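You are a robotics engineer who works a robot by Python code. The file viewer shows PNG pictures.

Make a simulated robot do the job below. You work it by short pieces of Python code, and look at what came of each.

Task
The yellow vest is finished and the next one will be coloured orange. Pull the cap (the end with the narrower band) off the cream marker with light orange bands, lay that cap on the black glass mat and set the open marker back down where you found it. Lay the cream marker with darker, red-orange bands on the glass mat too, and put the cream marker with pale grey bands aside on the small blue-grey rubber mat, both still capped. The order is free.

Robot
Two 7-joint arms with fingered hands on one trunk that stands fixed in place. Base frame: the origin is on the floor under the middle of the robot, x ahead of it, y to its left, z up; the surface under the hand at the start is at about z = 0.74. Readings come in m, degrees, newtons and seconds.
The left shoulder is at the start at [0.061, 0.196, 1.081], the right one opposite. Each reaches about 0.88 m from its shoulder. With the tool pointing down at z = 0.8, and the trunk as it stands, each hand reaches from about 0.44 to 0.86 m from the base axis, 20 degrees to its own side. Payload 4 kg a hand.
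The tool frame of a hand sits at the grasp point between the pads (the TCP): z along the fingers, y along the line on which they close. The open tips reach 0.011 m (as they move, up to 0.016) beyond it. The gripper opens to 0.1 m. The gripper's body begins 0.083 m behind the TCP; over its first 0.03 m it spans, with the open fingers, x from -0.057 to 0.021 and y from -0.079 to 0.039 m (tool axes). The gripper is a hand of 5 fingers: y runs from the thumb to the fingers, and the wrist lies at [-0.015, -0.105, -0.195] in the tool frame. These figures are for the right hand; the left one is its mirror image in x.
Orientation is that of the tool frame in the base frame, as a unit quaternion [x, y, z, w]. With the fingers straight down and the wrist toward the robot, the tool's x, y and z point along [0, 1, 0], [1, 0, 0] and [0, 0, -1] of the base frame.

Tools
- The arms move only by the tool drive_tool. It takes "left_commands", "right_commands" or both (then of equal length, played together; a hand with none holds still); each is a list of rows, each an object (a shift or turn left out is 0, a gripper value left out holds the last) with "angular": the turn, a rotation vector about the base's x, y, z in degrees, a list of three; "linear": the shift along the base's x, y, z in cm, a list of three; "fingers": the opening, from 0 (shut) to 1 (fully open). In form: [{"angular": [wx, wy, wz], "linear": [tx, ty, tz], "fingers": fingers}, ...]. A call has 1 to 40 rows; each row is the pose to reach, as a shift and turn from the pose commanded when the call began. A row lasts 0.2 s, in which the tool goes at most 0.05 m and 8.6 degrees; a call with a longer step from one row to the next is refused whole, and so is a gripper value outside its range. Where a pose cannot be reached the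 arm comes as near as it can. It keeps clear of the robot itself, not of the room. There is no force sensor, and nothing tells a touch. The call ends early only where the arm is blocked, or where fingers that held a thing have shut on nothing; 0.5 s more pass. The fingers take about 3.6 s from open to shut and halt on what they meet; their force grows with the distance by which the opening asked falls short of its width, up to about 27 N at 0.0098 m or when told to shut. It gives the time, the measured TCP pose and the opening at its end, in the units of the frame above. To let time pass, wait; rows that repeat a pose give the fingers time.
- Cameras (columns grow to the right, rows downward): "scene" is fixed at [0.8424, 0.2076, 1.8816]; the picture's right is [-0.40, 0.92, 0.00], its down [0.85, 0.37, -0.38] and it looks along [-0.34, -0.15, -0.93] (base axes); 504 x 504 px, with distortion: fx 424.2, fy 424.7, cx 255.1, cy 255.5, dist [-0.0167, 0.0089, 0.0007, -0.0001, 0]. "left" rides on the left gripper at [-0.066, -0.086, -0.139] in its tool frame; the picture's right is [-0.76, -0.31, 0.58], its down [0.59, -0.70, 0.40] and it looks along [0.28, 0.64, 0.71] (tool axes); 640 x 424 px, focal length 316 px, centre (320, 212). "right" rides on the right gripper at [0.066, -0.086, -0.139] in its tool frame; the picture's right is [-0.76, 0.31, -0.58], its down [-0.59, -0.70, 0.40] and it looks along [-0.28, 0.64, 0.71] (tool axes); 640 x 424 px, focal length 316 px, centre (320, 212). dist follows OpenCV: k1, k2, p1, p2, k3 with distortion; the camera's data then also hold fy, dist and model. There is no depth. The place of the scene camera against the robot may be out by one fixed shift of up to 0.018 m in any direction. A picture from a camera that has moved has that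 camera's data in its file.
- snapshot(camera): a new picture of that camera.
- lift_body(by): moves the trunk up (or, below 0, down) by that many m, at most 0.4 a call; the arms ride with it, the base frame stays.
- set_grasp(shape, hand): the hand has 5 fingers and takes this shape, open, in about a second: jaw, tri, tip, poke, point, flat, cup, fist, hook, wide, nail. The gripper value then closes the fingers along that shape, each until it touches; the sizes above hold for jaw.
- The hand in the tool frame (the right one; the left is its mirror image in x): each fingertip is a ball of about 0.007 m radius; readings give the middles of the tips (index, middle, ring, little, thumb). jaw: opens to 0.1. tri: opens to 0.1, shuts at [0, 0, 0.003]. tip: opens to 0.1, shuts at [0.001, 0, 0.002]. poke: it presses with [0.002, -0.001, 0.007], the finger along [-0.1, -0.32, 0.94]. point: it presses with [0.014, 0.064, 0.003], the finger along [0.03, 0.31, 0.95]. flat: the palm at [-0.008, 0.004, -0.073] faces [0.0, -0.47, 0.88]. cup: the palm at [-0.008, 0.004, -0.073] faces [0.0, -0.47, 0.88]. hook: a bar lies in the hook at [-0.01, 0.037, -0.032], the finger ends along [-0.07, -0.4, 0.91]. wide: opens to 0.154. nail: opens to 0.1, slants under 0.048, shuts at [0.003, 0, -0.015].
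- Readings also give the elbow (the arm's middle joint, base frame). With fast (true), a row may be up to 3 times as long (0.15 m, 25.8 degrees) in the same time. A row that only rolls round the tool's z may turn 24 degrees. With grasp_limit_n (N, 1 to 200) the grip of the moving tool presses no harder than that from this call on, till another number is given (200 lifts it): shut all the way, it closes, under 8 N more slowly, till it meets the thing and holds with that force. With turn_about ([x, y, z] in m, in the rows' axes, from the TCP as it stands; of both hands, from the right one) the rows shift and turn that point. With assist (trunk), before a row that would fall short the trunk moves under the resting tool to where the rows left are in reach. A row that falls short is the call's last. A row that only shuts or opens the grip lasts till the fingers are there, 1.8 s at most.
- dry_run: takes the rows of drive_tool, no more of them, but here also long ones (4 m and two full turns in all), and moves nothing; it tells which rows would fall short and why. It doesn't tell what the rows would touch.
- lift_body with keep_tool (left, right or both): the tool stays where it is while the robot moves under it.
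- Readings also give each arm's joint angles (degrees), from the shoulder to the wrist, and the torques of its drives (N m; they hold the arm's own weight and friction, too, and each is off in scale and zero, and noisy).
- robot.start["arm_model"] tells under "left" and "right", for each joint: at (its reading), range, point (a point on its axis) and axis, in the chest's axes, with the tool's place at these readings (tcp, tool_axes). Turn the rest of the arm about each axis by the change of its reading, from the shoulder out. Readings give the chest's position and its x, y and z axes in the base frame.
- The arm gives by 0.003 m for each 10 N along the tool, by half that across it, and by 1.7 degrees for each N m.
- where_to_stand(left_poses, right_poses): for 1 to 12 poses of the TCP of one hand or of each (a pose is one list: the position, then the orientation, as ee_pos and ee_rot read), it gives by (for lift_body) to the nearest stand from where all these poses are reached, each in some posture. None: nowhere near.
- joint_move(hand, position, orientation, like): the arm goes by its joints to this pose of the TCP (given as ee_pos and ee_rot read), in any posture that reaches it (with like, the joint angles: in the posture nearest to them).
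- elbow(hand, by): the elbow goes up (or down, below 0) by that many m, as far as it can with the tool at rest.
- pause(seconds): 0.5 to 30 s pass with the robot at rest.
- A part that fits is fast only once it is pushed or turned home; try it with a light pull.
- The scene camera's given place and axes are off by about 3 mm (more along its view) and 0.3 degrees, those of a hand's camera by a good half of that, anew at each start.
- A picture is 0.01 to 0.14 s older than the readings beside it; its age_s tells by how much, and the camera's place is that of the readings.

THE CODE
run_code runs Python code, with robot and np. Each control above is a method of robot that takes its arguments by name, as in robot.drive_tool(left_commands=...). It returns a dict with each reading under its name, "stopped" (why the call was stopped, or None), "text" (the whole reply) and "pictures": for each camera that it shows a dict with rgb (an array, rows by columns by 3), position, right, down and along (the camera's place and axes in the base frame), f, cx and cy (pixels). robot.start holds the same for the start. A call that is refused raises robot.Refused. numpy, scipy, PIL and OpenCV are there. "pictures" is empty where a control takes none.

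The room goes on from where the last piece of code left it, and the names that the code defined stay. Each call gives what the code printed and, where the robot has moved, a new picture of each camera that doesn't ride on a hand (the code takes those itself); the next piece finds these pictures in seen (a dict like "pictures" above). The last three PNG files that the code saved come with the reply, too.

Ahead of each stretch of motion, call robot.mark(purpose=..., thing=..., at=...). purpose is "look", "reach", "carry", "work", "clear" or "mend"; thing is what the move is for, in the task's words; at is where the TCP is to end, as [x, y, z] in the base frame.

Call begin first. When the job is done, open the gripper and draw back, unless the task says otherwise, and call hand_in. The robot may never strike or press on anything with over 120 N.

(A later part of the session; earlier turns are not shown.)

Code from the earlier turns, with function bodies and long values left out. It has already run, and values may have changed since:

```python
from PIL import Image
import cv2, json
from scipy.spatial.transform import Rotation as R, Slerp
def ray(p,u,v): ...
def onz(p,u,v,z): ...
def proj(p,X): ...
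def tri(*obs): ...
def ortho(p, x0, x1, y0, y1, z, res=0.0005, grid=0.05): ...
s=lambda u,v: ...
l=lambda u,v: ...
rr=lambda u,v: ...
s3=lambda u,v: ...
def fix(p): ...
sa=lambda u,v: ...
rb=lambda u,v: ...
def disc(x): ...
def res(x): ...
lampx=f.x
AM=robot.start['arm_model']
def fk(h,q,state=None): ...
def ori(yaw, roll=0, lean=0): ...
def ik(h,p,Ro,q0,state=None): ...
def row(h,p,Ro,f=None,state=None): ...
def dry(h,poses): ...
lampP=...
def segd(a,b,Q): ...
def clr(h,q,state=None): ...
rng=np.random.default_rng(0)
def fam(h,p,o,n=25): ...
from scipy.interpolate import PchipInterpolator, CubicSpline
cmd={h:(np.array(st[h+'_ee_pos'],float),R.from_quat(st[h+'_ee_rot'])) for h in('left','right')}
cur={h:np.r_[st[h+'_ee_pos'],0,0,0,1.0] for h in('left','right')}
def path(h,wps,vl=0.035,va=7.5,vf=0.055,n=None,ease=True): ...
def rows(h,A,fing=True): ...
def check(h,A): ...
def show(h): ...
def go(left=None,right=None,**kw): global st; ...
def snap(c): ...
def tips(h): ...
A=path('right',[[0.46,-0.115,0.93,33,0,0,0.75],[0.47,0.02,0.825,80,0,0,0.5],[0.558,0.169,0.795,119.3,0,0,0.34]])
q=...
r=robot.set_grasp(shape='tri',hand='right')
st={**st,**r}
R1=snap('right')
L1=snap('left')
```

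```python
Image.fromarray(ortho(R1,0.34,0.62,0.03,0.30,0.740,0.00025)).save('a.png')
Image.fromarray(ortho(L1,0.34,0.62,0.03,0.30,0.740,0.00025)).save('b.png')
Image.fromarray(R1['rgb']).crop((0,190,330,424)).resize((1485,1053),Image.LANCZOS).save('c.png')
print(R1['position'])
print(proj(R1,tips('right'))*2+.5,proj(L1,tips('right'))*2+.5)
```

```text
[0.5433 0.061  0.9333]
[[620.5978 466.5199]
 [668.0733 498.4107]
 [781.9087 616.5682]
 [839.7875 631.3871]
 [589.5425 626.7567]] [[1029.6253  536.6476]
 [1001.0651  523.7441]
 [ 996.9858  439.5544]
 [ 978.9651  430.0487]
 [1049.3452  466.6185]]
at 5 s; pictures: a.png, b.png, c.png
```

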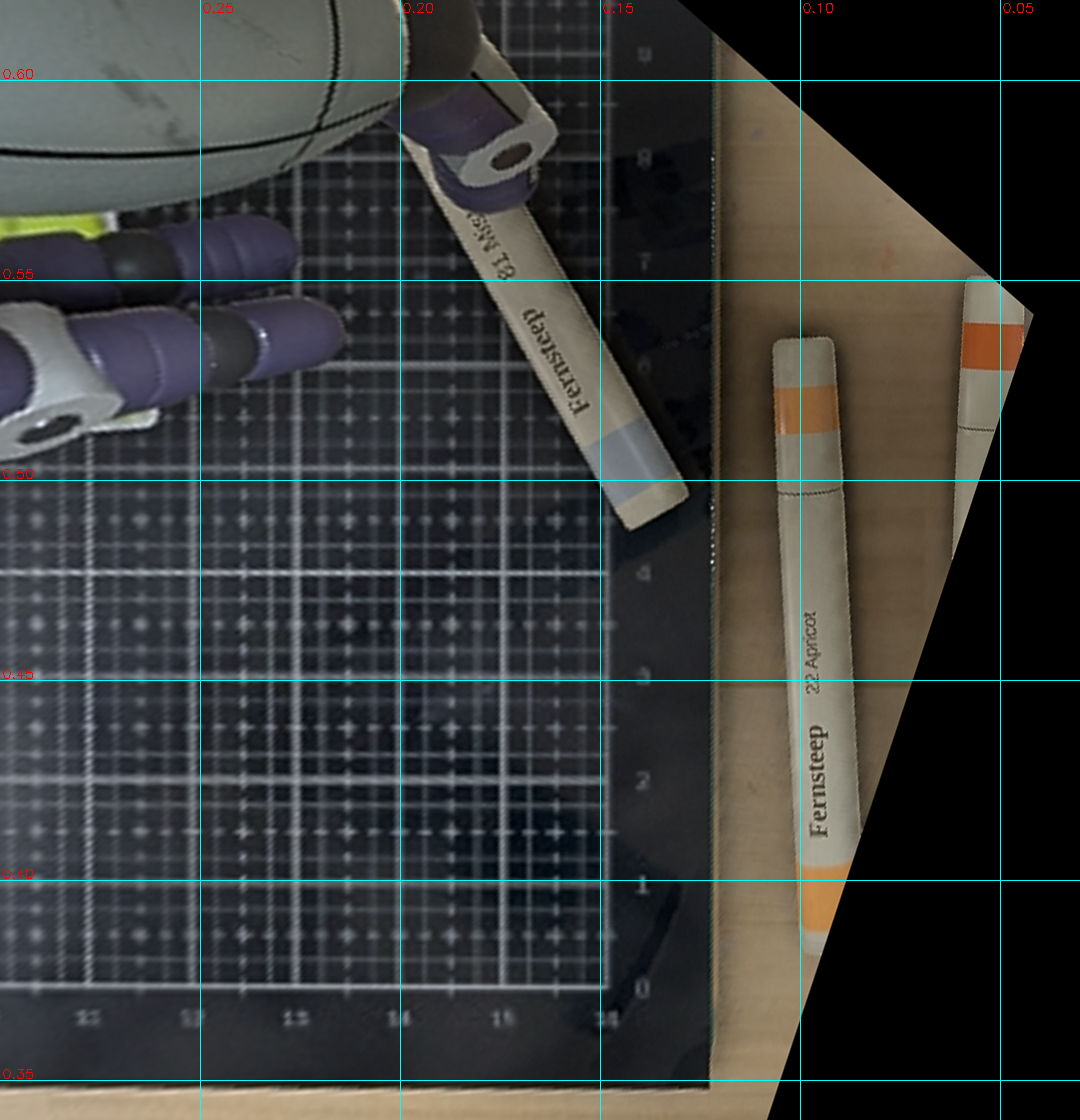

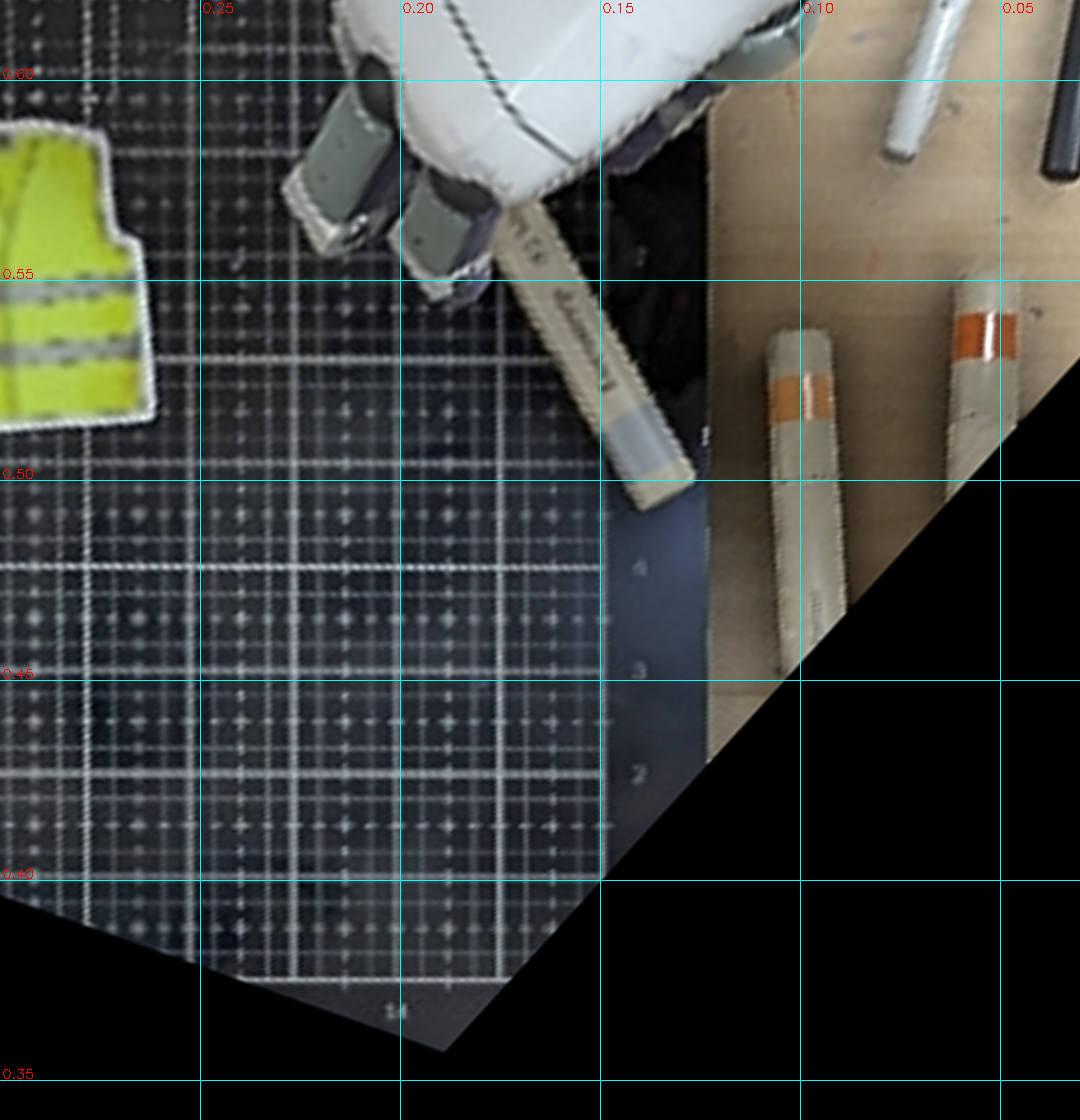

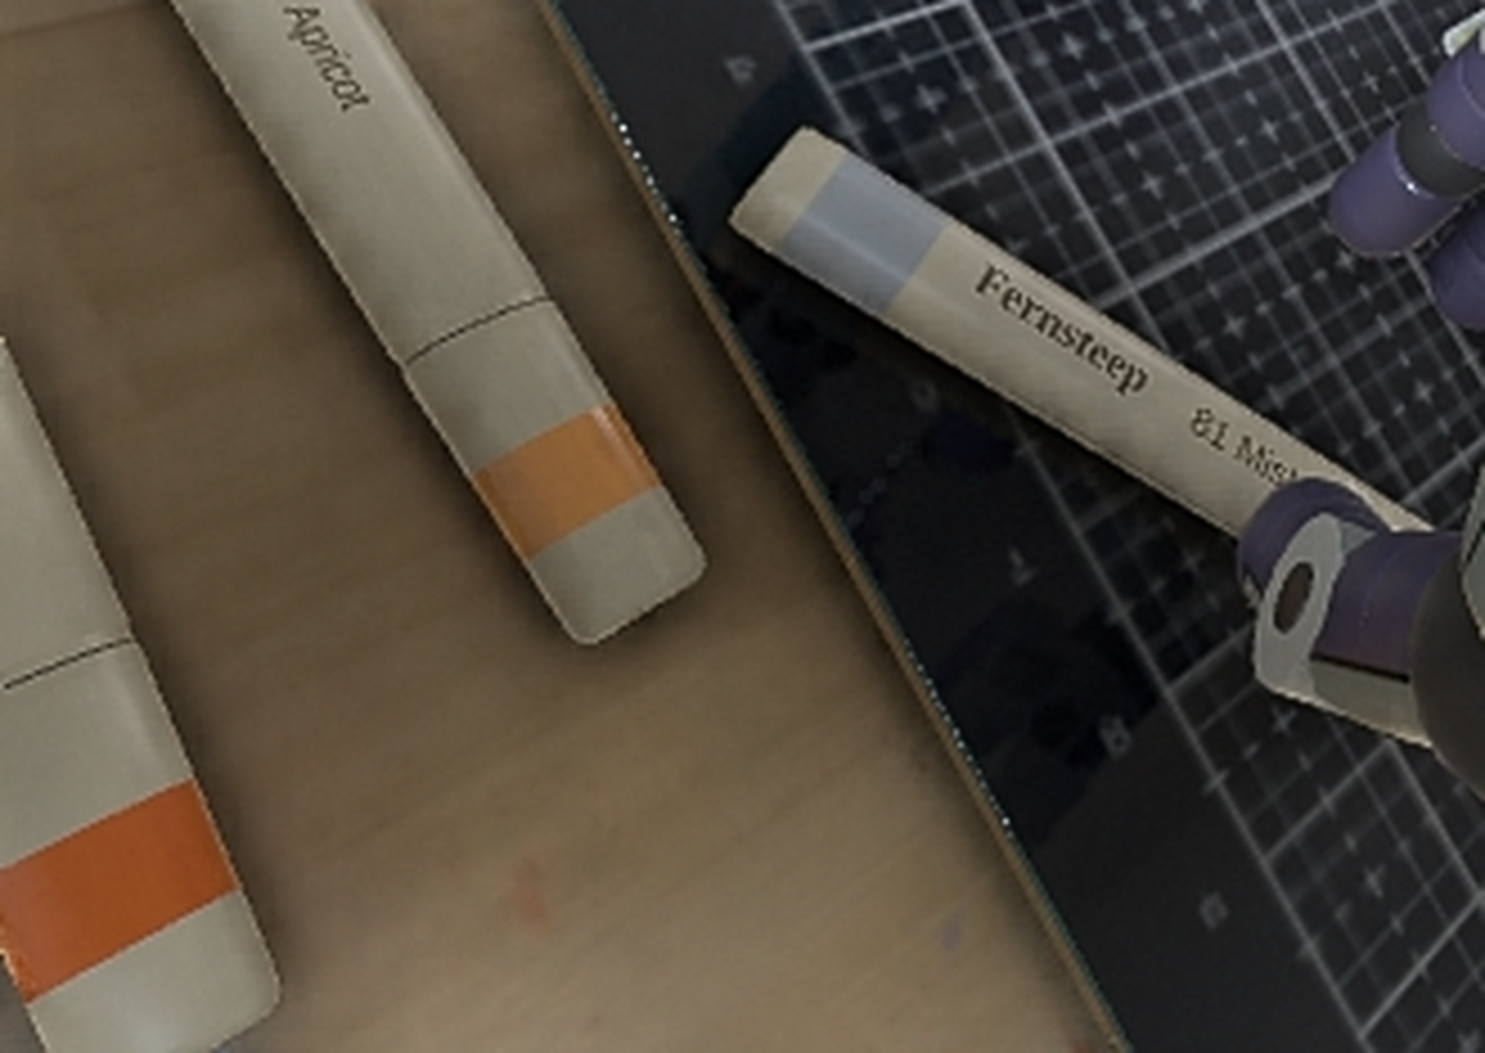

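```python
A=path('right',[[0.560,0.1707,0.7515,119.6,0,0,0.27]],vl=0.015)
print(A)
go(right=A)
print(tips('right'))
R2=snap('right')
Image.fromarray(R2['rgb']).crop((150,130,450,380)).resize((1200,1000),Image.LANCZOS).save('r.png')
```

```text
[[  0.5583   0.1692   0.7895 119.3381   0.       0.       0.3311]
 [  0.5588   0.1696   0.7784 119.4143   0.       0.       0.3133]
 [  0.5594   0.1702   0.7646 119.5095   0.       0.       0.2911]
 [  0.5598   0.1705   0.7556 119.5714   0.       0.       0.2767]
 [  0.56     0.1707   0.7515 119.6      0.       0.       0.27  ]]
stopped: None clock 6.7
right pos [0.5593, 0.1723, 0.7565] rot err [ 0.36 -0.02  0.06] cmd [0.56   0.1707 0.7515] w 0.0302
  tips [[0.0088, 0.0222, 0.0043], [-0.0095, 0.0217, 0.0034], [-0.0233, -0.0167, -0.0409], [-0.0331, -0.0164, -0.0487], [0.0016, -0.0199, 0.0019]]
  q [82.5, -8.1, -82.7, 37.7, 110.1, -75.0, -80.9] tau [15.0, -2.75, 2.96, -0.1, -0.32, 0.14, -0.1] elbow [0.3856, -0.1175, 0.9975]
[[0.5407 0.1873 0.7523]
 [0.5568 0.1959 0.7532]
 [0.5878 0.1691 0.7974]
 [0.5962 0.1741 0.8052]
 [0.5678 0.1542 0.7545]]
at 7 s; pictures: scene, r.png
```

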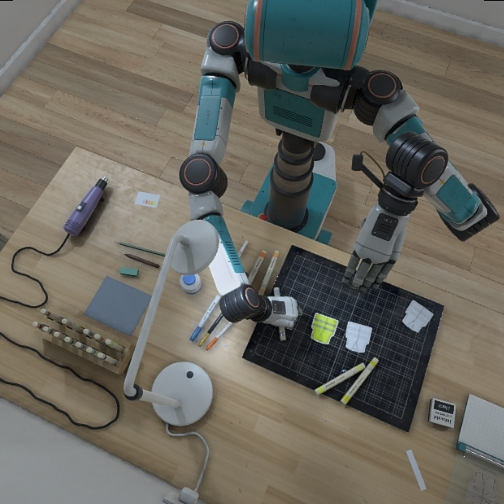

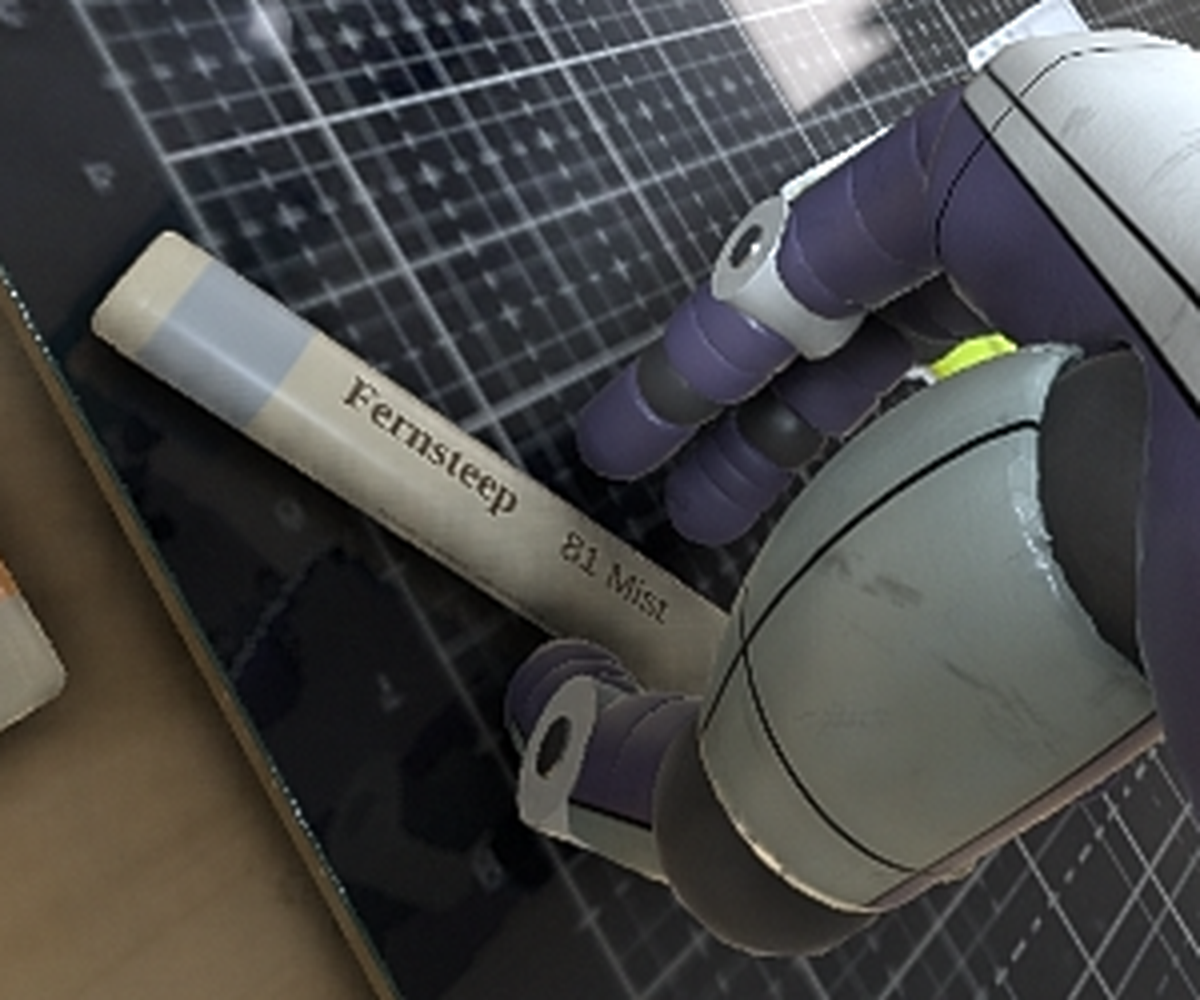

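```python
def match(pa,pb,box,zs):
    for z in zs:
        a=cv2.cvtColor(ortho(pa,*box,z,0.0003,0),cv2.COLOR_RGB2GRAY).astype(np.float32)
        b=cv2.cvtColor(ortho(pb,*box,z,0.0003,0),cv2.COLOR_RGB2GRAY).astype(np.float32)
        a-=cv2.GaussianBlur(a,(0,0),12);b-=cv2.GaussianBlur(b,(0,0),12)
        a=cv2.GaussianBlur(a,(0,0),3);b=cv2.GaussianBlur(b,(0,0),3)
        try:
            cc,W=cv2.findTransformECC(a,b,np.eye(2,3,dtype=np.float32),cv2.MOTION_AFFINE,(3,100,1e-6))
            c=np.array([a.shape[1]/2,a.shape[0]/2,1]);print(z,round(cc,3),'scale',W[0,0],W[1,1],'shift mm (y,x)',-(W@c-c[:2])*0.3)
        except Exception as e:print(z,'fail')
match(R1,R2,(0.39,0.485,0.145,0.26),[0.738,0.740,0.742,0.744,0.746])
match(R1,L1,(0.39,0.485,0.145,0.26),[0.738,0.740,0.742,0.744,0.746])
Image.fromarray(ortho(R2,0.45,0.62,0.08,0.25,0.750,0.00015)).save('a.png')
```

```text
0.738 0.979 scale 1.0018557 1.0013794 shift mm (y,x) [0.5616 0.401 ]
0.74 0.978 scale 0.99922544 0.998625 shift mm (y,x) [0.2465 0.6818]
0.742 0.978 scale 0.9966752 0.99628836 shift mm (y,x) [-0.0705  0.9747]
0.744 0.976 scale 0.994135 0.99406326 shift mm (y,x) [-0.4017  1.2707]
0.746 0.976 scale 0.9908811 0.99065024 shift mm (y,x) [-0.7315  1.5753]
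0.738 fail
0.74 0.985 scale 0.99673873 0.9971861 shift mm (y,x) [0.7322 1.5228]
0.742 0.984 scale 1.0035952 1.0036535 shift mm (y,x) [2.2525 0.2866]
0.744 fail
0.746 fail
at 7 s; pictures: a.png
```

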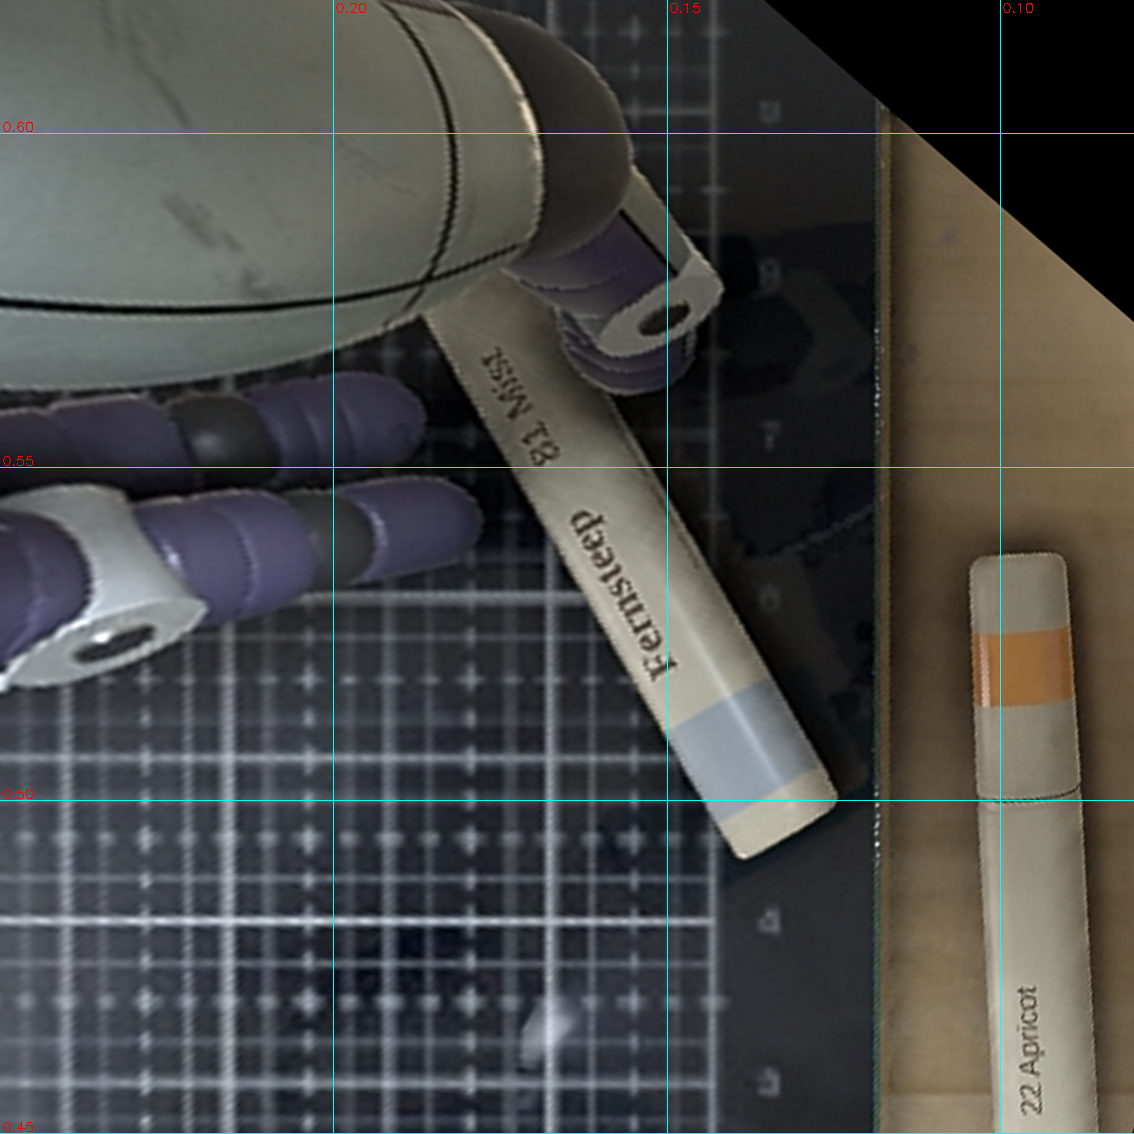

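```python
A=np.array([[0.560,0.1707,0.7565,119.6,0,0,0.27],[0.560,0.1707,0.7565,119.6,0,0,0.0]])
go(right=A,grasp_limit_n=10)
print(tips('right'))
R3=snap('right')
Image.fromarray(R3['rgb']).crop((150,130,450,380)).resize((1200,1000),Image.LANCZOS).save('r.png')
```

```text
stopped: None clock 7.6
right pos [0.5593, 0.1712, 0.7572] rot err [ 0.33  0.09 -0.05] cmd [0.56   0.1707 0.7565] w 0.0213
  tips [[0.008, 0.0153, 0.0021], [-0.0099, 0.0165, 0.0018], [-0.0225, -0.02, -0.0512], [-0.0319, -0.0187, -0.0598], [0.0007, -0.0105, 0.0005]]
  q [82.4, -7.8, -82.5, 38.2, 110.0, -75.1, -80.8] tau [20.08, -1.39, 5.26, 0.32, 0.14, -0.2, 0.08] elbow [0.3858, -0.121, 0.996]
[[0.5448 0.1806 0.7552]
 [0.5598 0.1904 0.7555]
 [0.5888 0.1646 0.8083]
 [0.5964 0.1703 0.8169]
 [0.5639 0.1617 0.7566]]
at 8 s; pictures: scene, r.png
```

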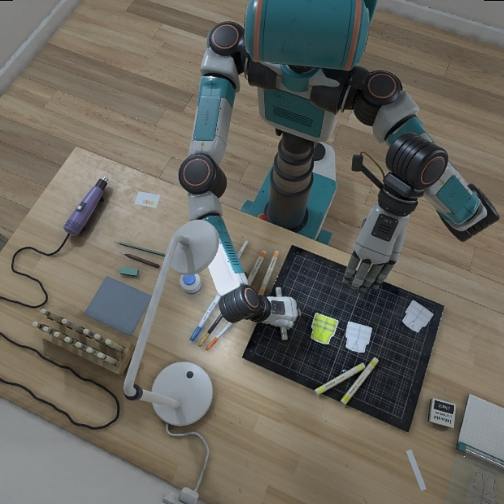

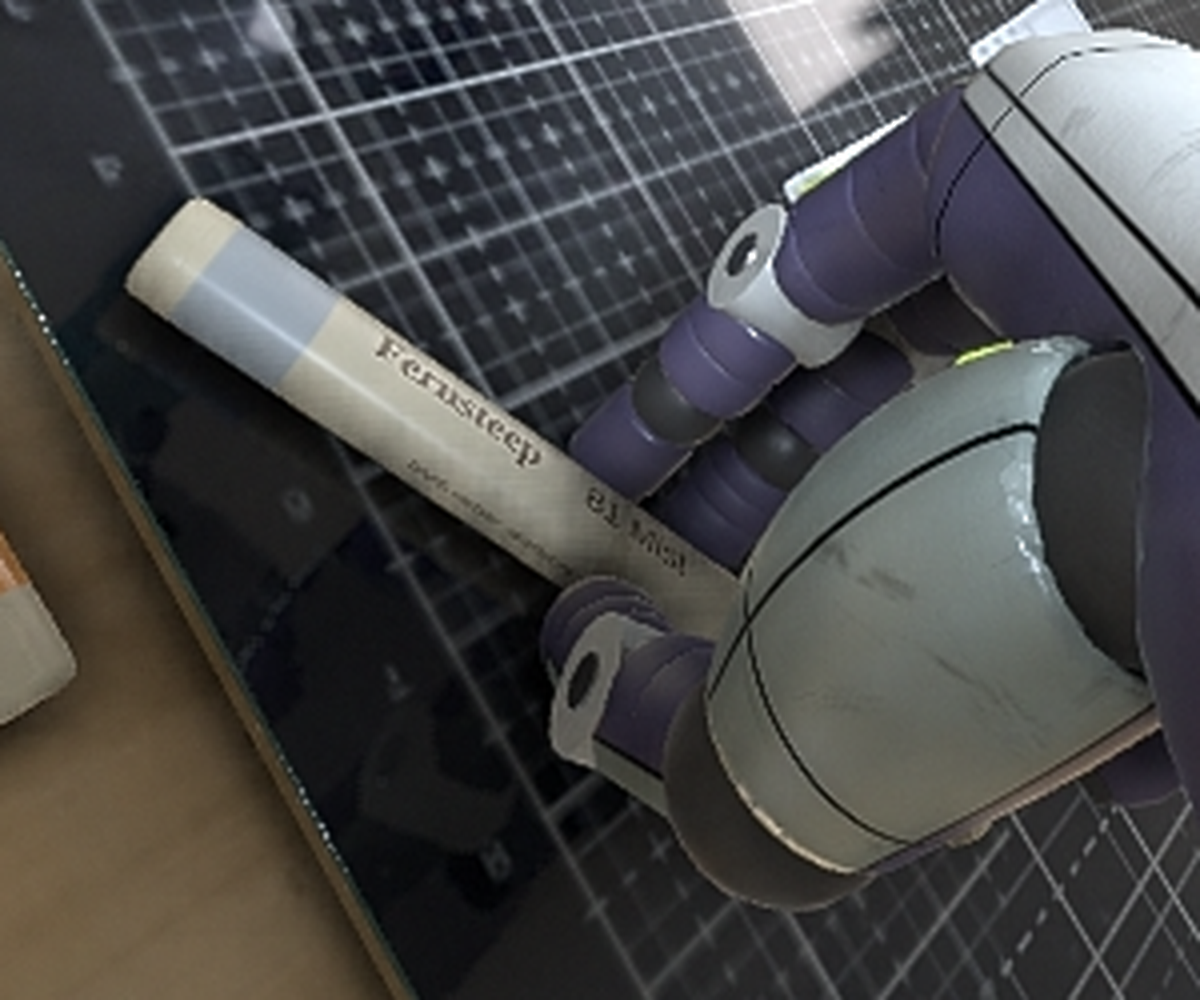

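```python
r=robot.snapshot(camera='right');print(r['text'])
robot.mark(purpose='carry',thing='cream marker with pale grey bands',at=[0.716,-0.25,0.756])
A=np.array([[0.560,0.1707,z,119.6,0,0,0.0] for z in(0.761,0.769,0.779,0.788)])
go(right=A)
R4=snap('right')
Image.fromarray(R4['rgb']).crop((150,130,450,380)).resize((1200,1000),Image.LANCZOS).save('r.png')
```

```text
taken
stopped: None clock 8.9
right pos [0.56, 0.1701, 0.7878] rot err [ 0.33  0.09 -0.17] cmd [0.56   0.1707 0.788 ] w 0.0186
  tips [[0.0096, 0.0157, 0.0026], [-0.0091, 0.0153, 0.0034], [-0.0227, -0.0197, -0.0549], [-0.0323, -0.0171, -0.062], [0.0007, -0.0105, 0.0005]]
  q [84.7, -6.3, -81.1, 42.1, 109.8, -76.6, -77.2] tau [20.55, -2.45, 7.19, 0.26, 0.67, -0.25, -0.07] elbow [0.3911, -0.1259, 1.0073]
at 9 s; pictures: scene, r.png
```

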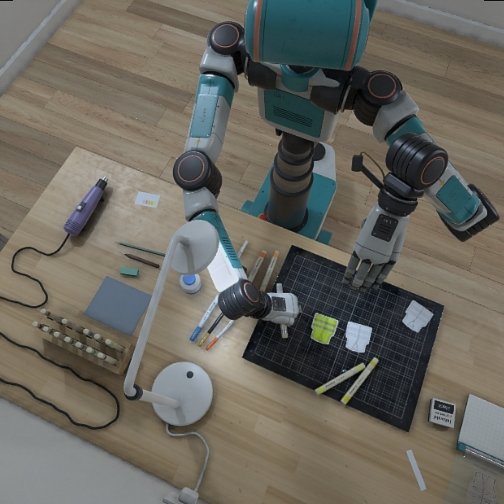

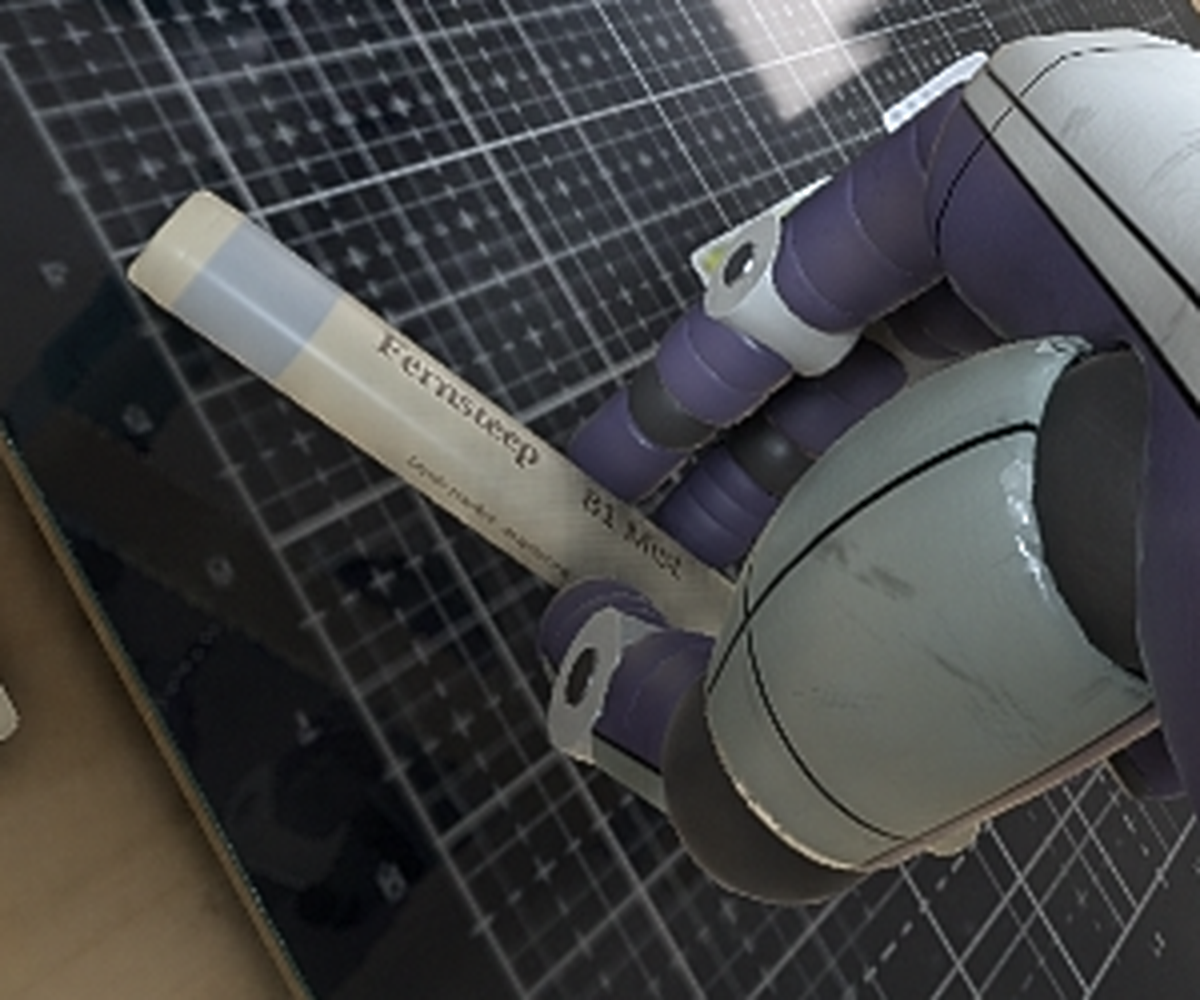

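```python
def intool(h,p,u,v,ax,val):
    o,d=ray(p,u,v);Rm=R.from_quat(st[h+'_ee_rot']).inv();o=Rm.apply(o-st[h+'_ee_pos']);d=Rm.apply(d)
    return o+d*(val-o[ax])/d[ax]
c4=lambda u,v:(150+(u+.5)/4-.5,130+(v+.5)/4-.5)
print(intool('right',R4,*c4(168,232),1,0.0025),intool('right',R4,*c4(540,505),1,0.0025))
A=path('right',[[0.60,0.10,0.812,101,0,0,0],[0.685,-0.07,0.820,66,0,0,0],[0.713,-0.225,0.80,40,0,0,0],[0.7145,-0.252,0.772,35,0,0,0]],va=7)
check('right',A)
```

```text
[0.0743 0.0025 0.0012] [0.0155 0.0025 0.0037]
16 rows; lamp distance of centre lines {'up': 0.227, 'fore': 0.1, 'hand': 0.101, 'cam': 0.157} q [ 84.  41. -84.  60.  95. -47. -22.]
every row is in reach
right fingertips at the last pose, as now bent (base frame): [[0.722, -0.235, 0.77], [0.732, -0.251, 0.77], [0.711, -0.282, 0.828], [0.719, -0.288, 0.835], [0.706, -0.257, 0.772]]
at 9 s; pictures: scene
```

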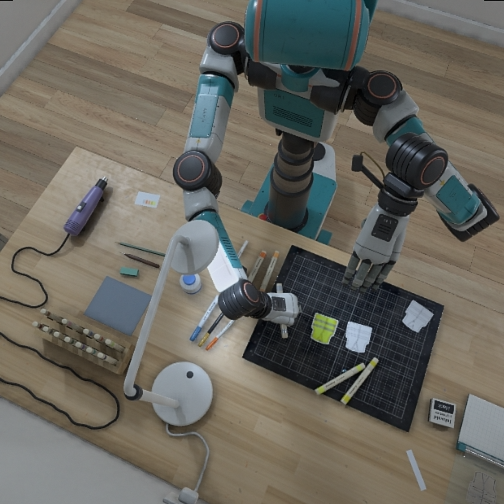

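```python
go(right=A)
R5=snap('right')
Image.fromarray(R5['rgb']).resize((1280,848),Image.LANCZOS).save('r.png')
Image.fromarray(ortho(R5,0.6,0.85,-0.37,-0.1,0.738,0.00025)).save('a.png')
```

```text
stopped: None clock 13.3
right pos [0.7152, -0.2513, 0.7718] rot err [0.15 0.05 0.23] cmd [ 0.7145 -0.252   0.772 ] w 0.0186
  tips [[0.0096, 0.0157, 0.0026], [-0.0091, 0.0153, 0.0034], [-0.0227, -0.0197, -0.0549], [-0.0326, -0.0184, -0.0631], [0.0007, -0.0105, 0.0005]]
  q [84.4, 41.2, -85.2, 60.6, 96.3, -46.3, -21.9] tau [20.42, 1.86, 8.44, -0.57, 0.02, 0.41, 0.11] elbow [0.332, -0.402, 1.0168]
at 13 s; pictures: scene, r.png, a.png
```

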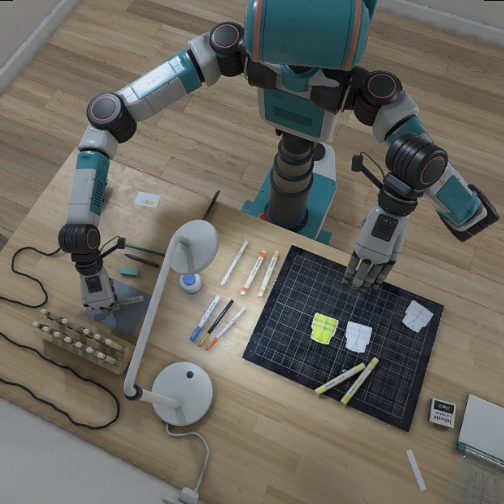

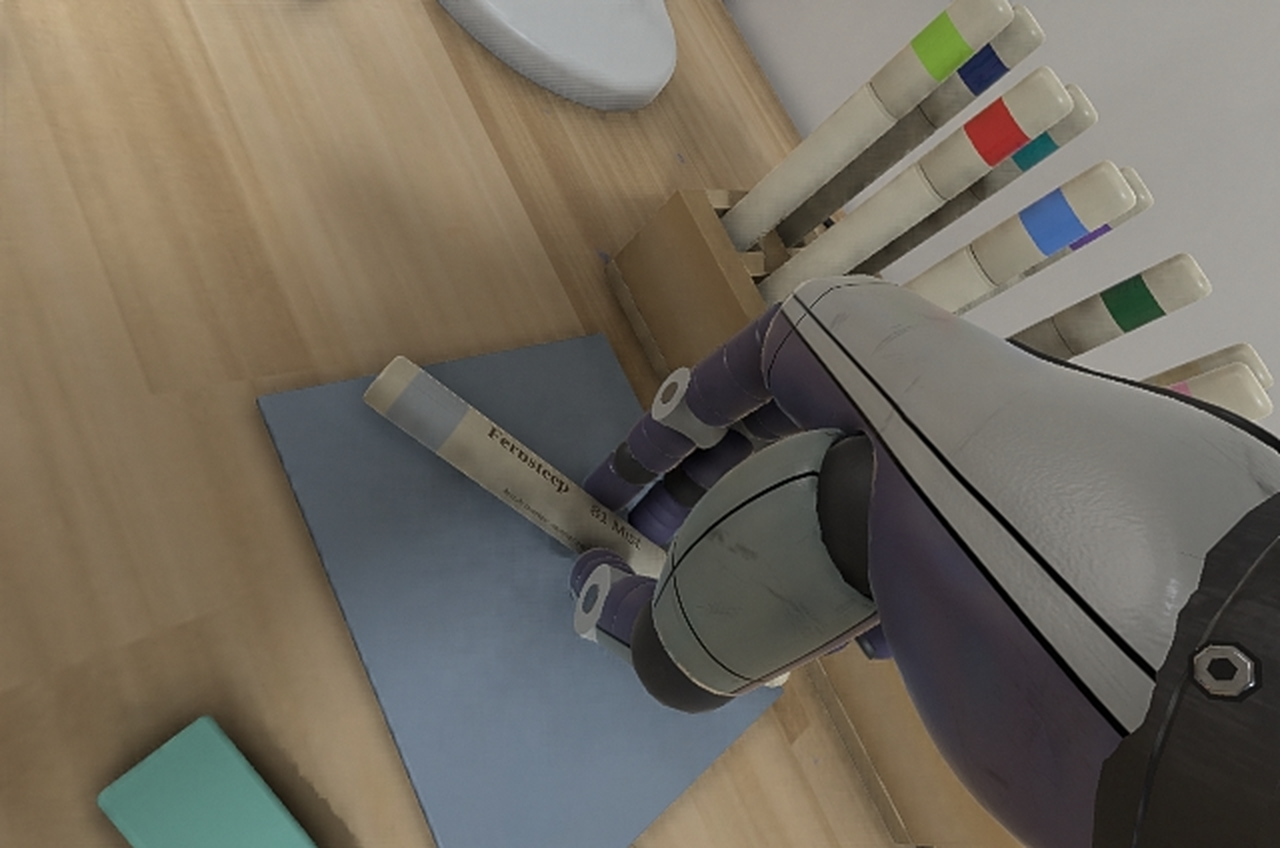

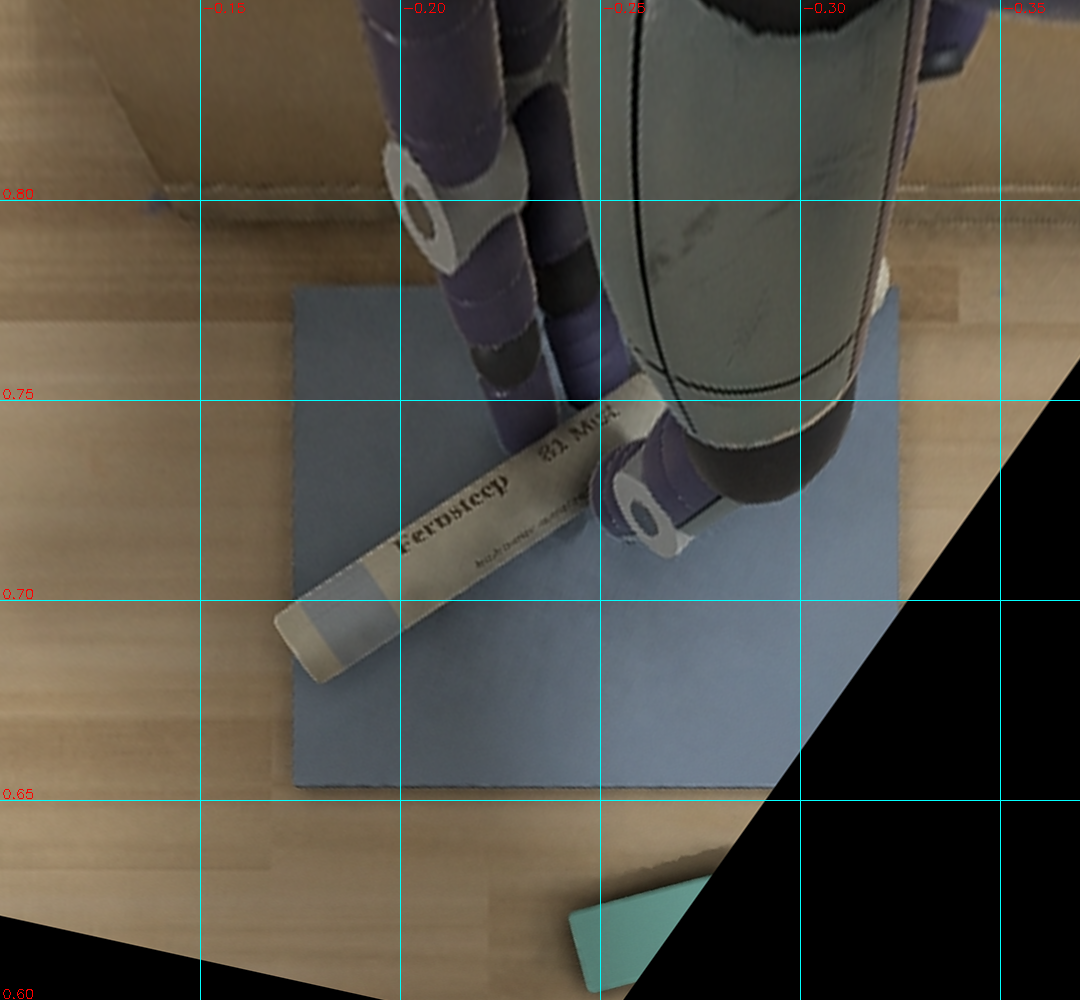

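```python
A=np.array([[0.714,-0.2517,0.765,35,0,0,0],[0.7135,-0.2514,0.758,35,0,0,0],[0.7133,-0.2512,0.7545,35,0,0,0],[0.7133,-0.2512,0.753,35,0,0,0]])
go(right=A)
R6=snap('right')
Image.fromarray(R6['rgb']).crop((150,130,450,380)).resize((1200,1000),Image.LANCZOS).save('r.png')
```

```text
stopped: None clock 14.6
right pos [0.7148, -0.2507, 0.7536] rot err [0.15 0.05 0.23] cmd [ 0.7133 -0.2512  0.753 ] w 0.0186
  tips [[0.0096, 0.0157, 0.0026], [-0.0091, 0.0153, 0.0034], [-0.0227, -0.0197, -0.0549], [-0.0326, -0.0184, -0.0631], [0.0007, -0.0105, 0.0005]]
  q [82.6, 40.7, -84.8, 59.6, 96.2, -44.8, -22.9] tau [19.76, 1.52, 8.53, -1.58, 0.1, 0.3, 0.02] elbow [0.3301, -0.3969, 1.0096]
at 15 s; pictures: scene, r.png
```

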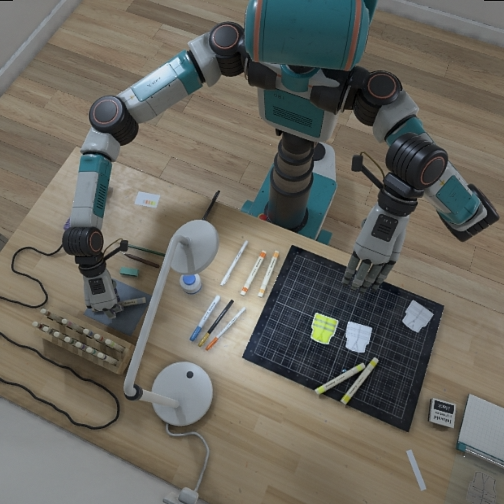

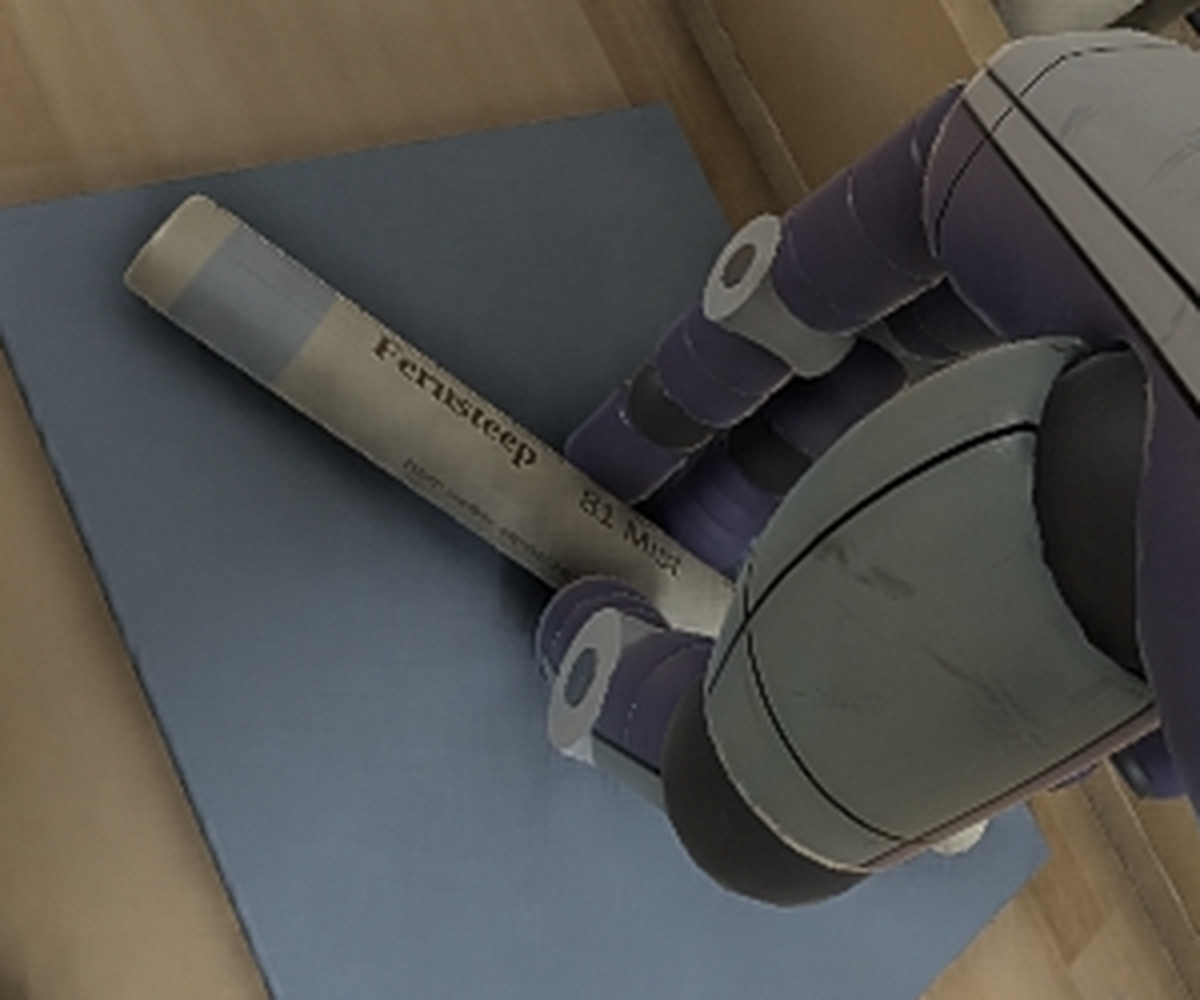

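```python
robot.mark(purpose='clear',thing='cream marker with pale grey bands',at=[0.708,-0.25,0.795])
A=np.array([[0.7133,-0.2512,0.752,35,0,0,0.17],[0.7133,-0.2512,0.752,35,0,0,0.22],[0.7133,-0.2512,0.753,35,0,0,0.29]])
go(right=A)
R7=snap('right')
Image.fromarray(R7['rgb']).crop((150,130,450,380)).resize((1200,1000),Image.LANCZOS).save('r.png')
```

```text
stopped: None clock 15.6
right pos [0.7148, -0.251, 0.7532] rot err [0.   0.   0.23] cmd [ 0.7133 -0.2512  0.753 ] w 0.0247
  tips [[0.009, 0.0195, 0.003], [-0.0092, 0.0181, 0.0031], [-0.0227, -0.0197, -0.0549], [-0.0326, -0.0184, -0.0631], [0.0008, -0.0129, 0.0014]]
  q [82.5, 40.6, -84.8, 59.5, 96.2, -44.9, -22.9] tau [20.08, 1.14, 8.14, -1.08, 0.12, 0.46, -0.04] elbow [0.3301, -0.3969, 1.0096]
at 16 s; pictures: scene, r.png
```

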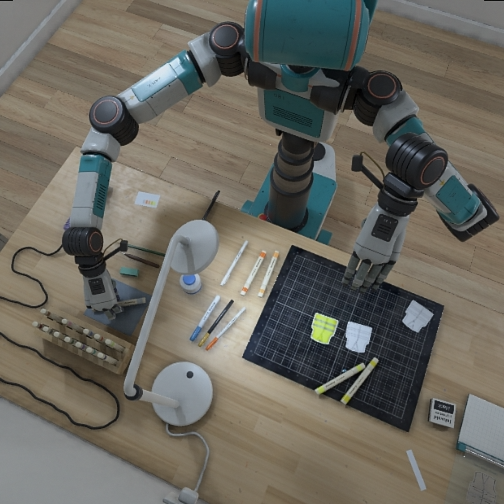

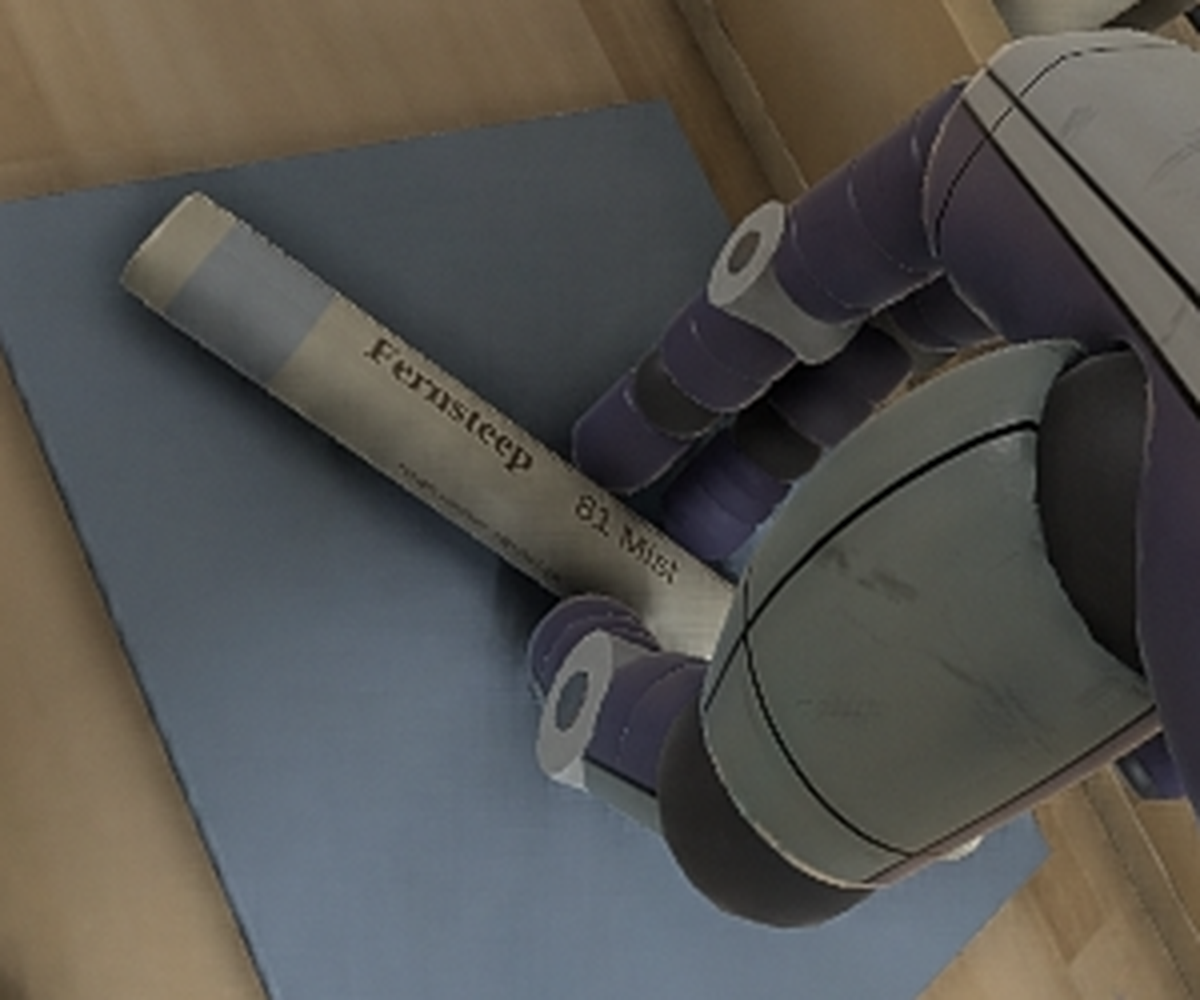

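```python
A=np.array([[0.7133,-0.2512,0.756,35,0,0,0.34],[0.7133,-0.2512,0.764,35,0,0,0.34],[0.7130,-0.2512,0.779,35,0,0,0.34],[0.708,-0.25,0.795,35,0,0,0.34]])
go(right=A)
R8=snap('right')
Image.fromarray(R8['rgb']).resize((1280,848),Image.LANCZOS).save('r.png')
Image.fromarray(np.hstack([ortho(R7,0.63,0.8,-0.34,-0.16,0.746,0.00025),ortho(R8,0.63,0.8,-0.34,-0.16,0.746,0.00025)])).save('a.png')
```

```text
stopped: None clock 17.0
right pos [0.7082, -0.2494, 0.7966] rot err [0.   0.   0.23] cmd [ 0.708 -0.25   0.795] w 0.0359
  tips [[0.0093, 0.0237, 0.0031], [-0.0095, 0.0244, 0.0041], [-0.0238, -0.0176, -0.0411], [-0.0328, -0.0175, -0.0497], [-0.0003, -0.0249, 0.0029]]
  q [87.3, 43.4, -86.6, 64.9, 95.7, -47.4, -18.5] tau [20.17, 1.24, 9.07, -0.89, 0.06, 0.35, 0.13] elbow [0.3257, -0.4092, 1.0328]
at 17 s; pictures: scene, r.png, a.png
```

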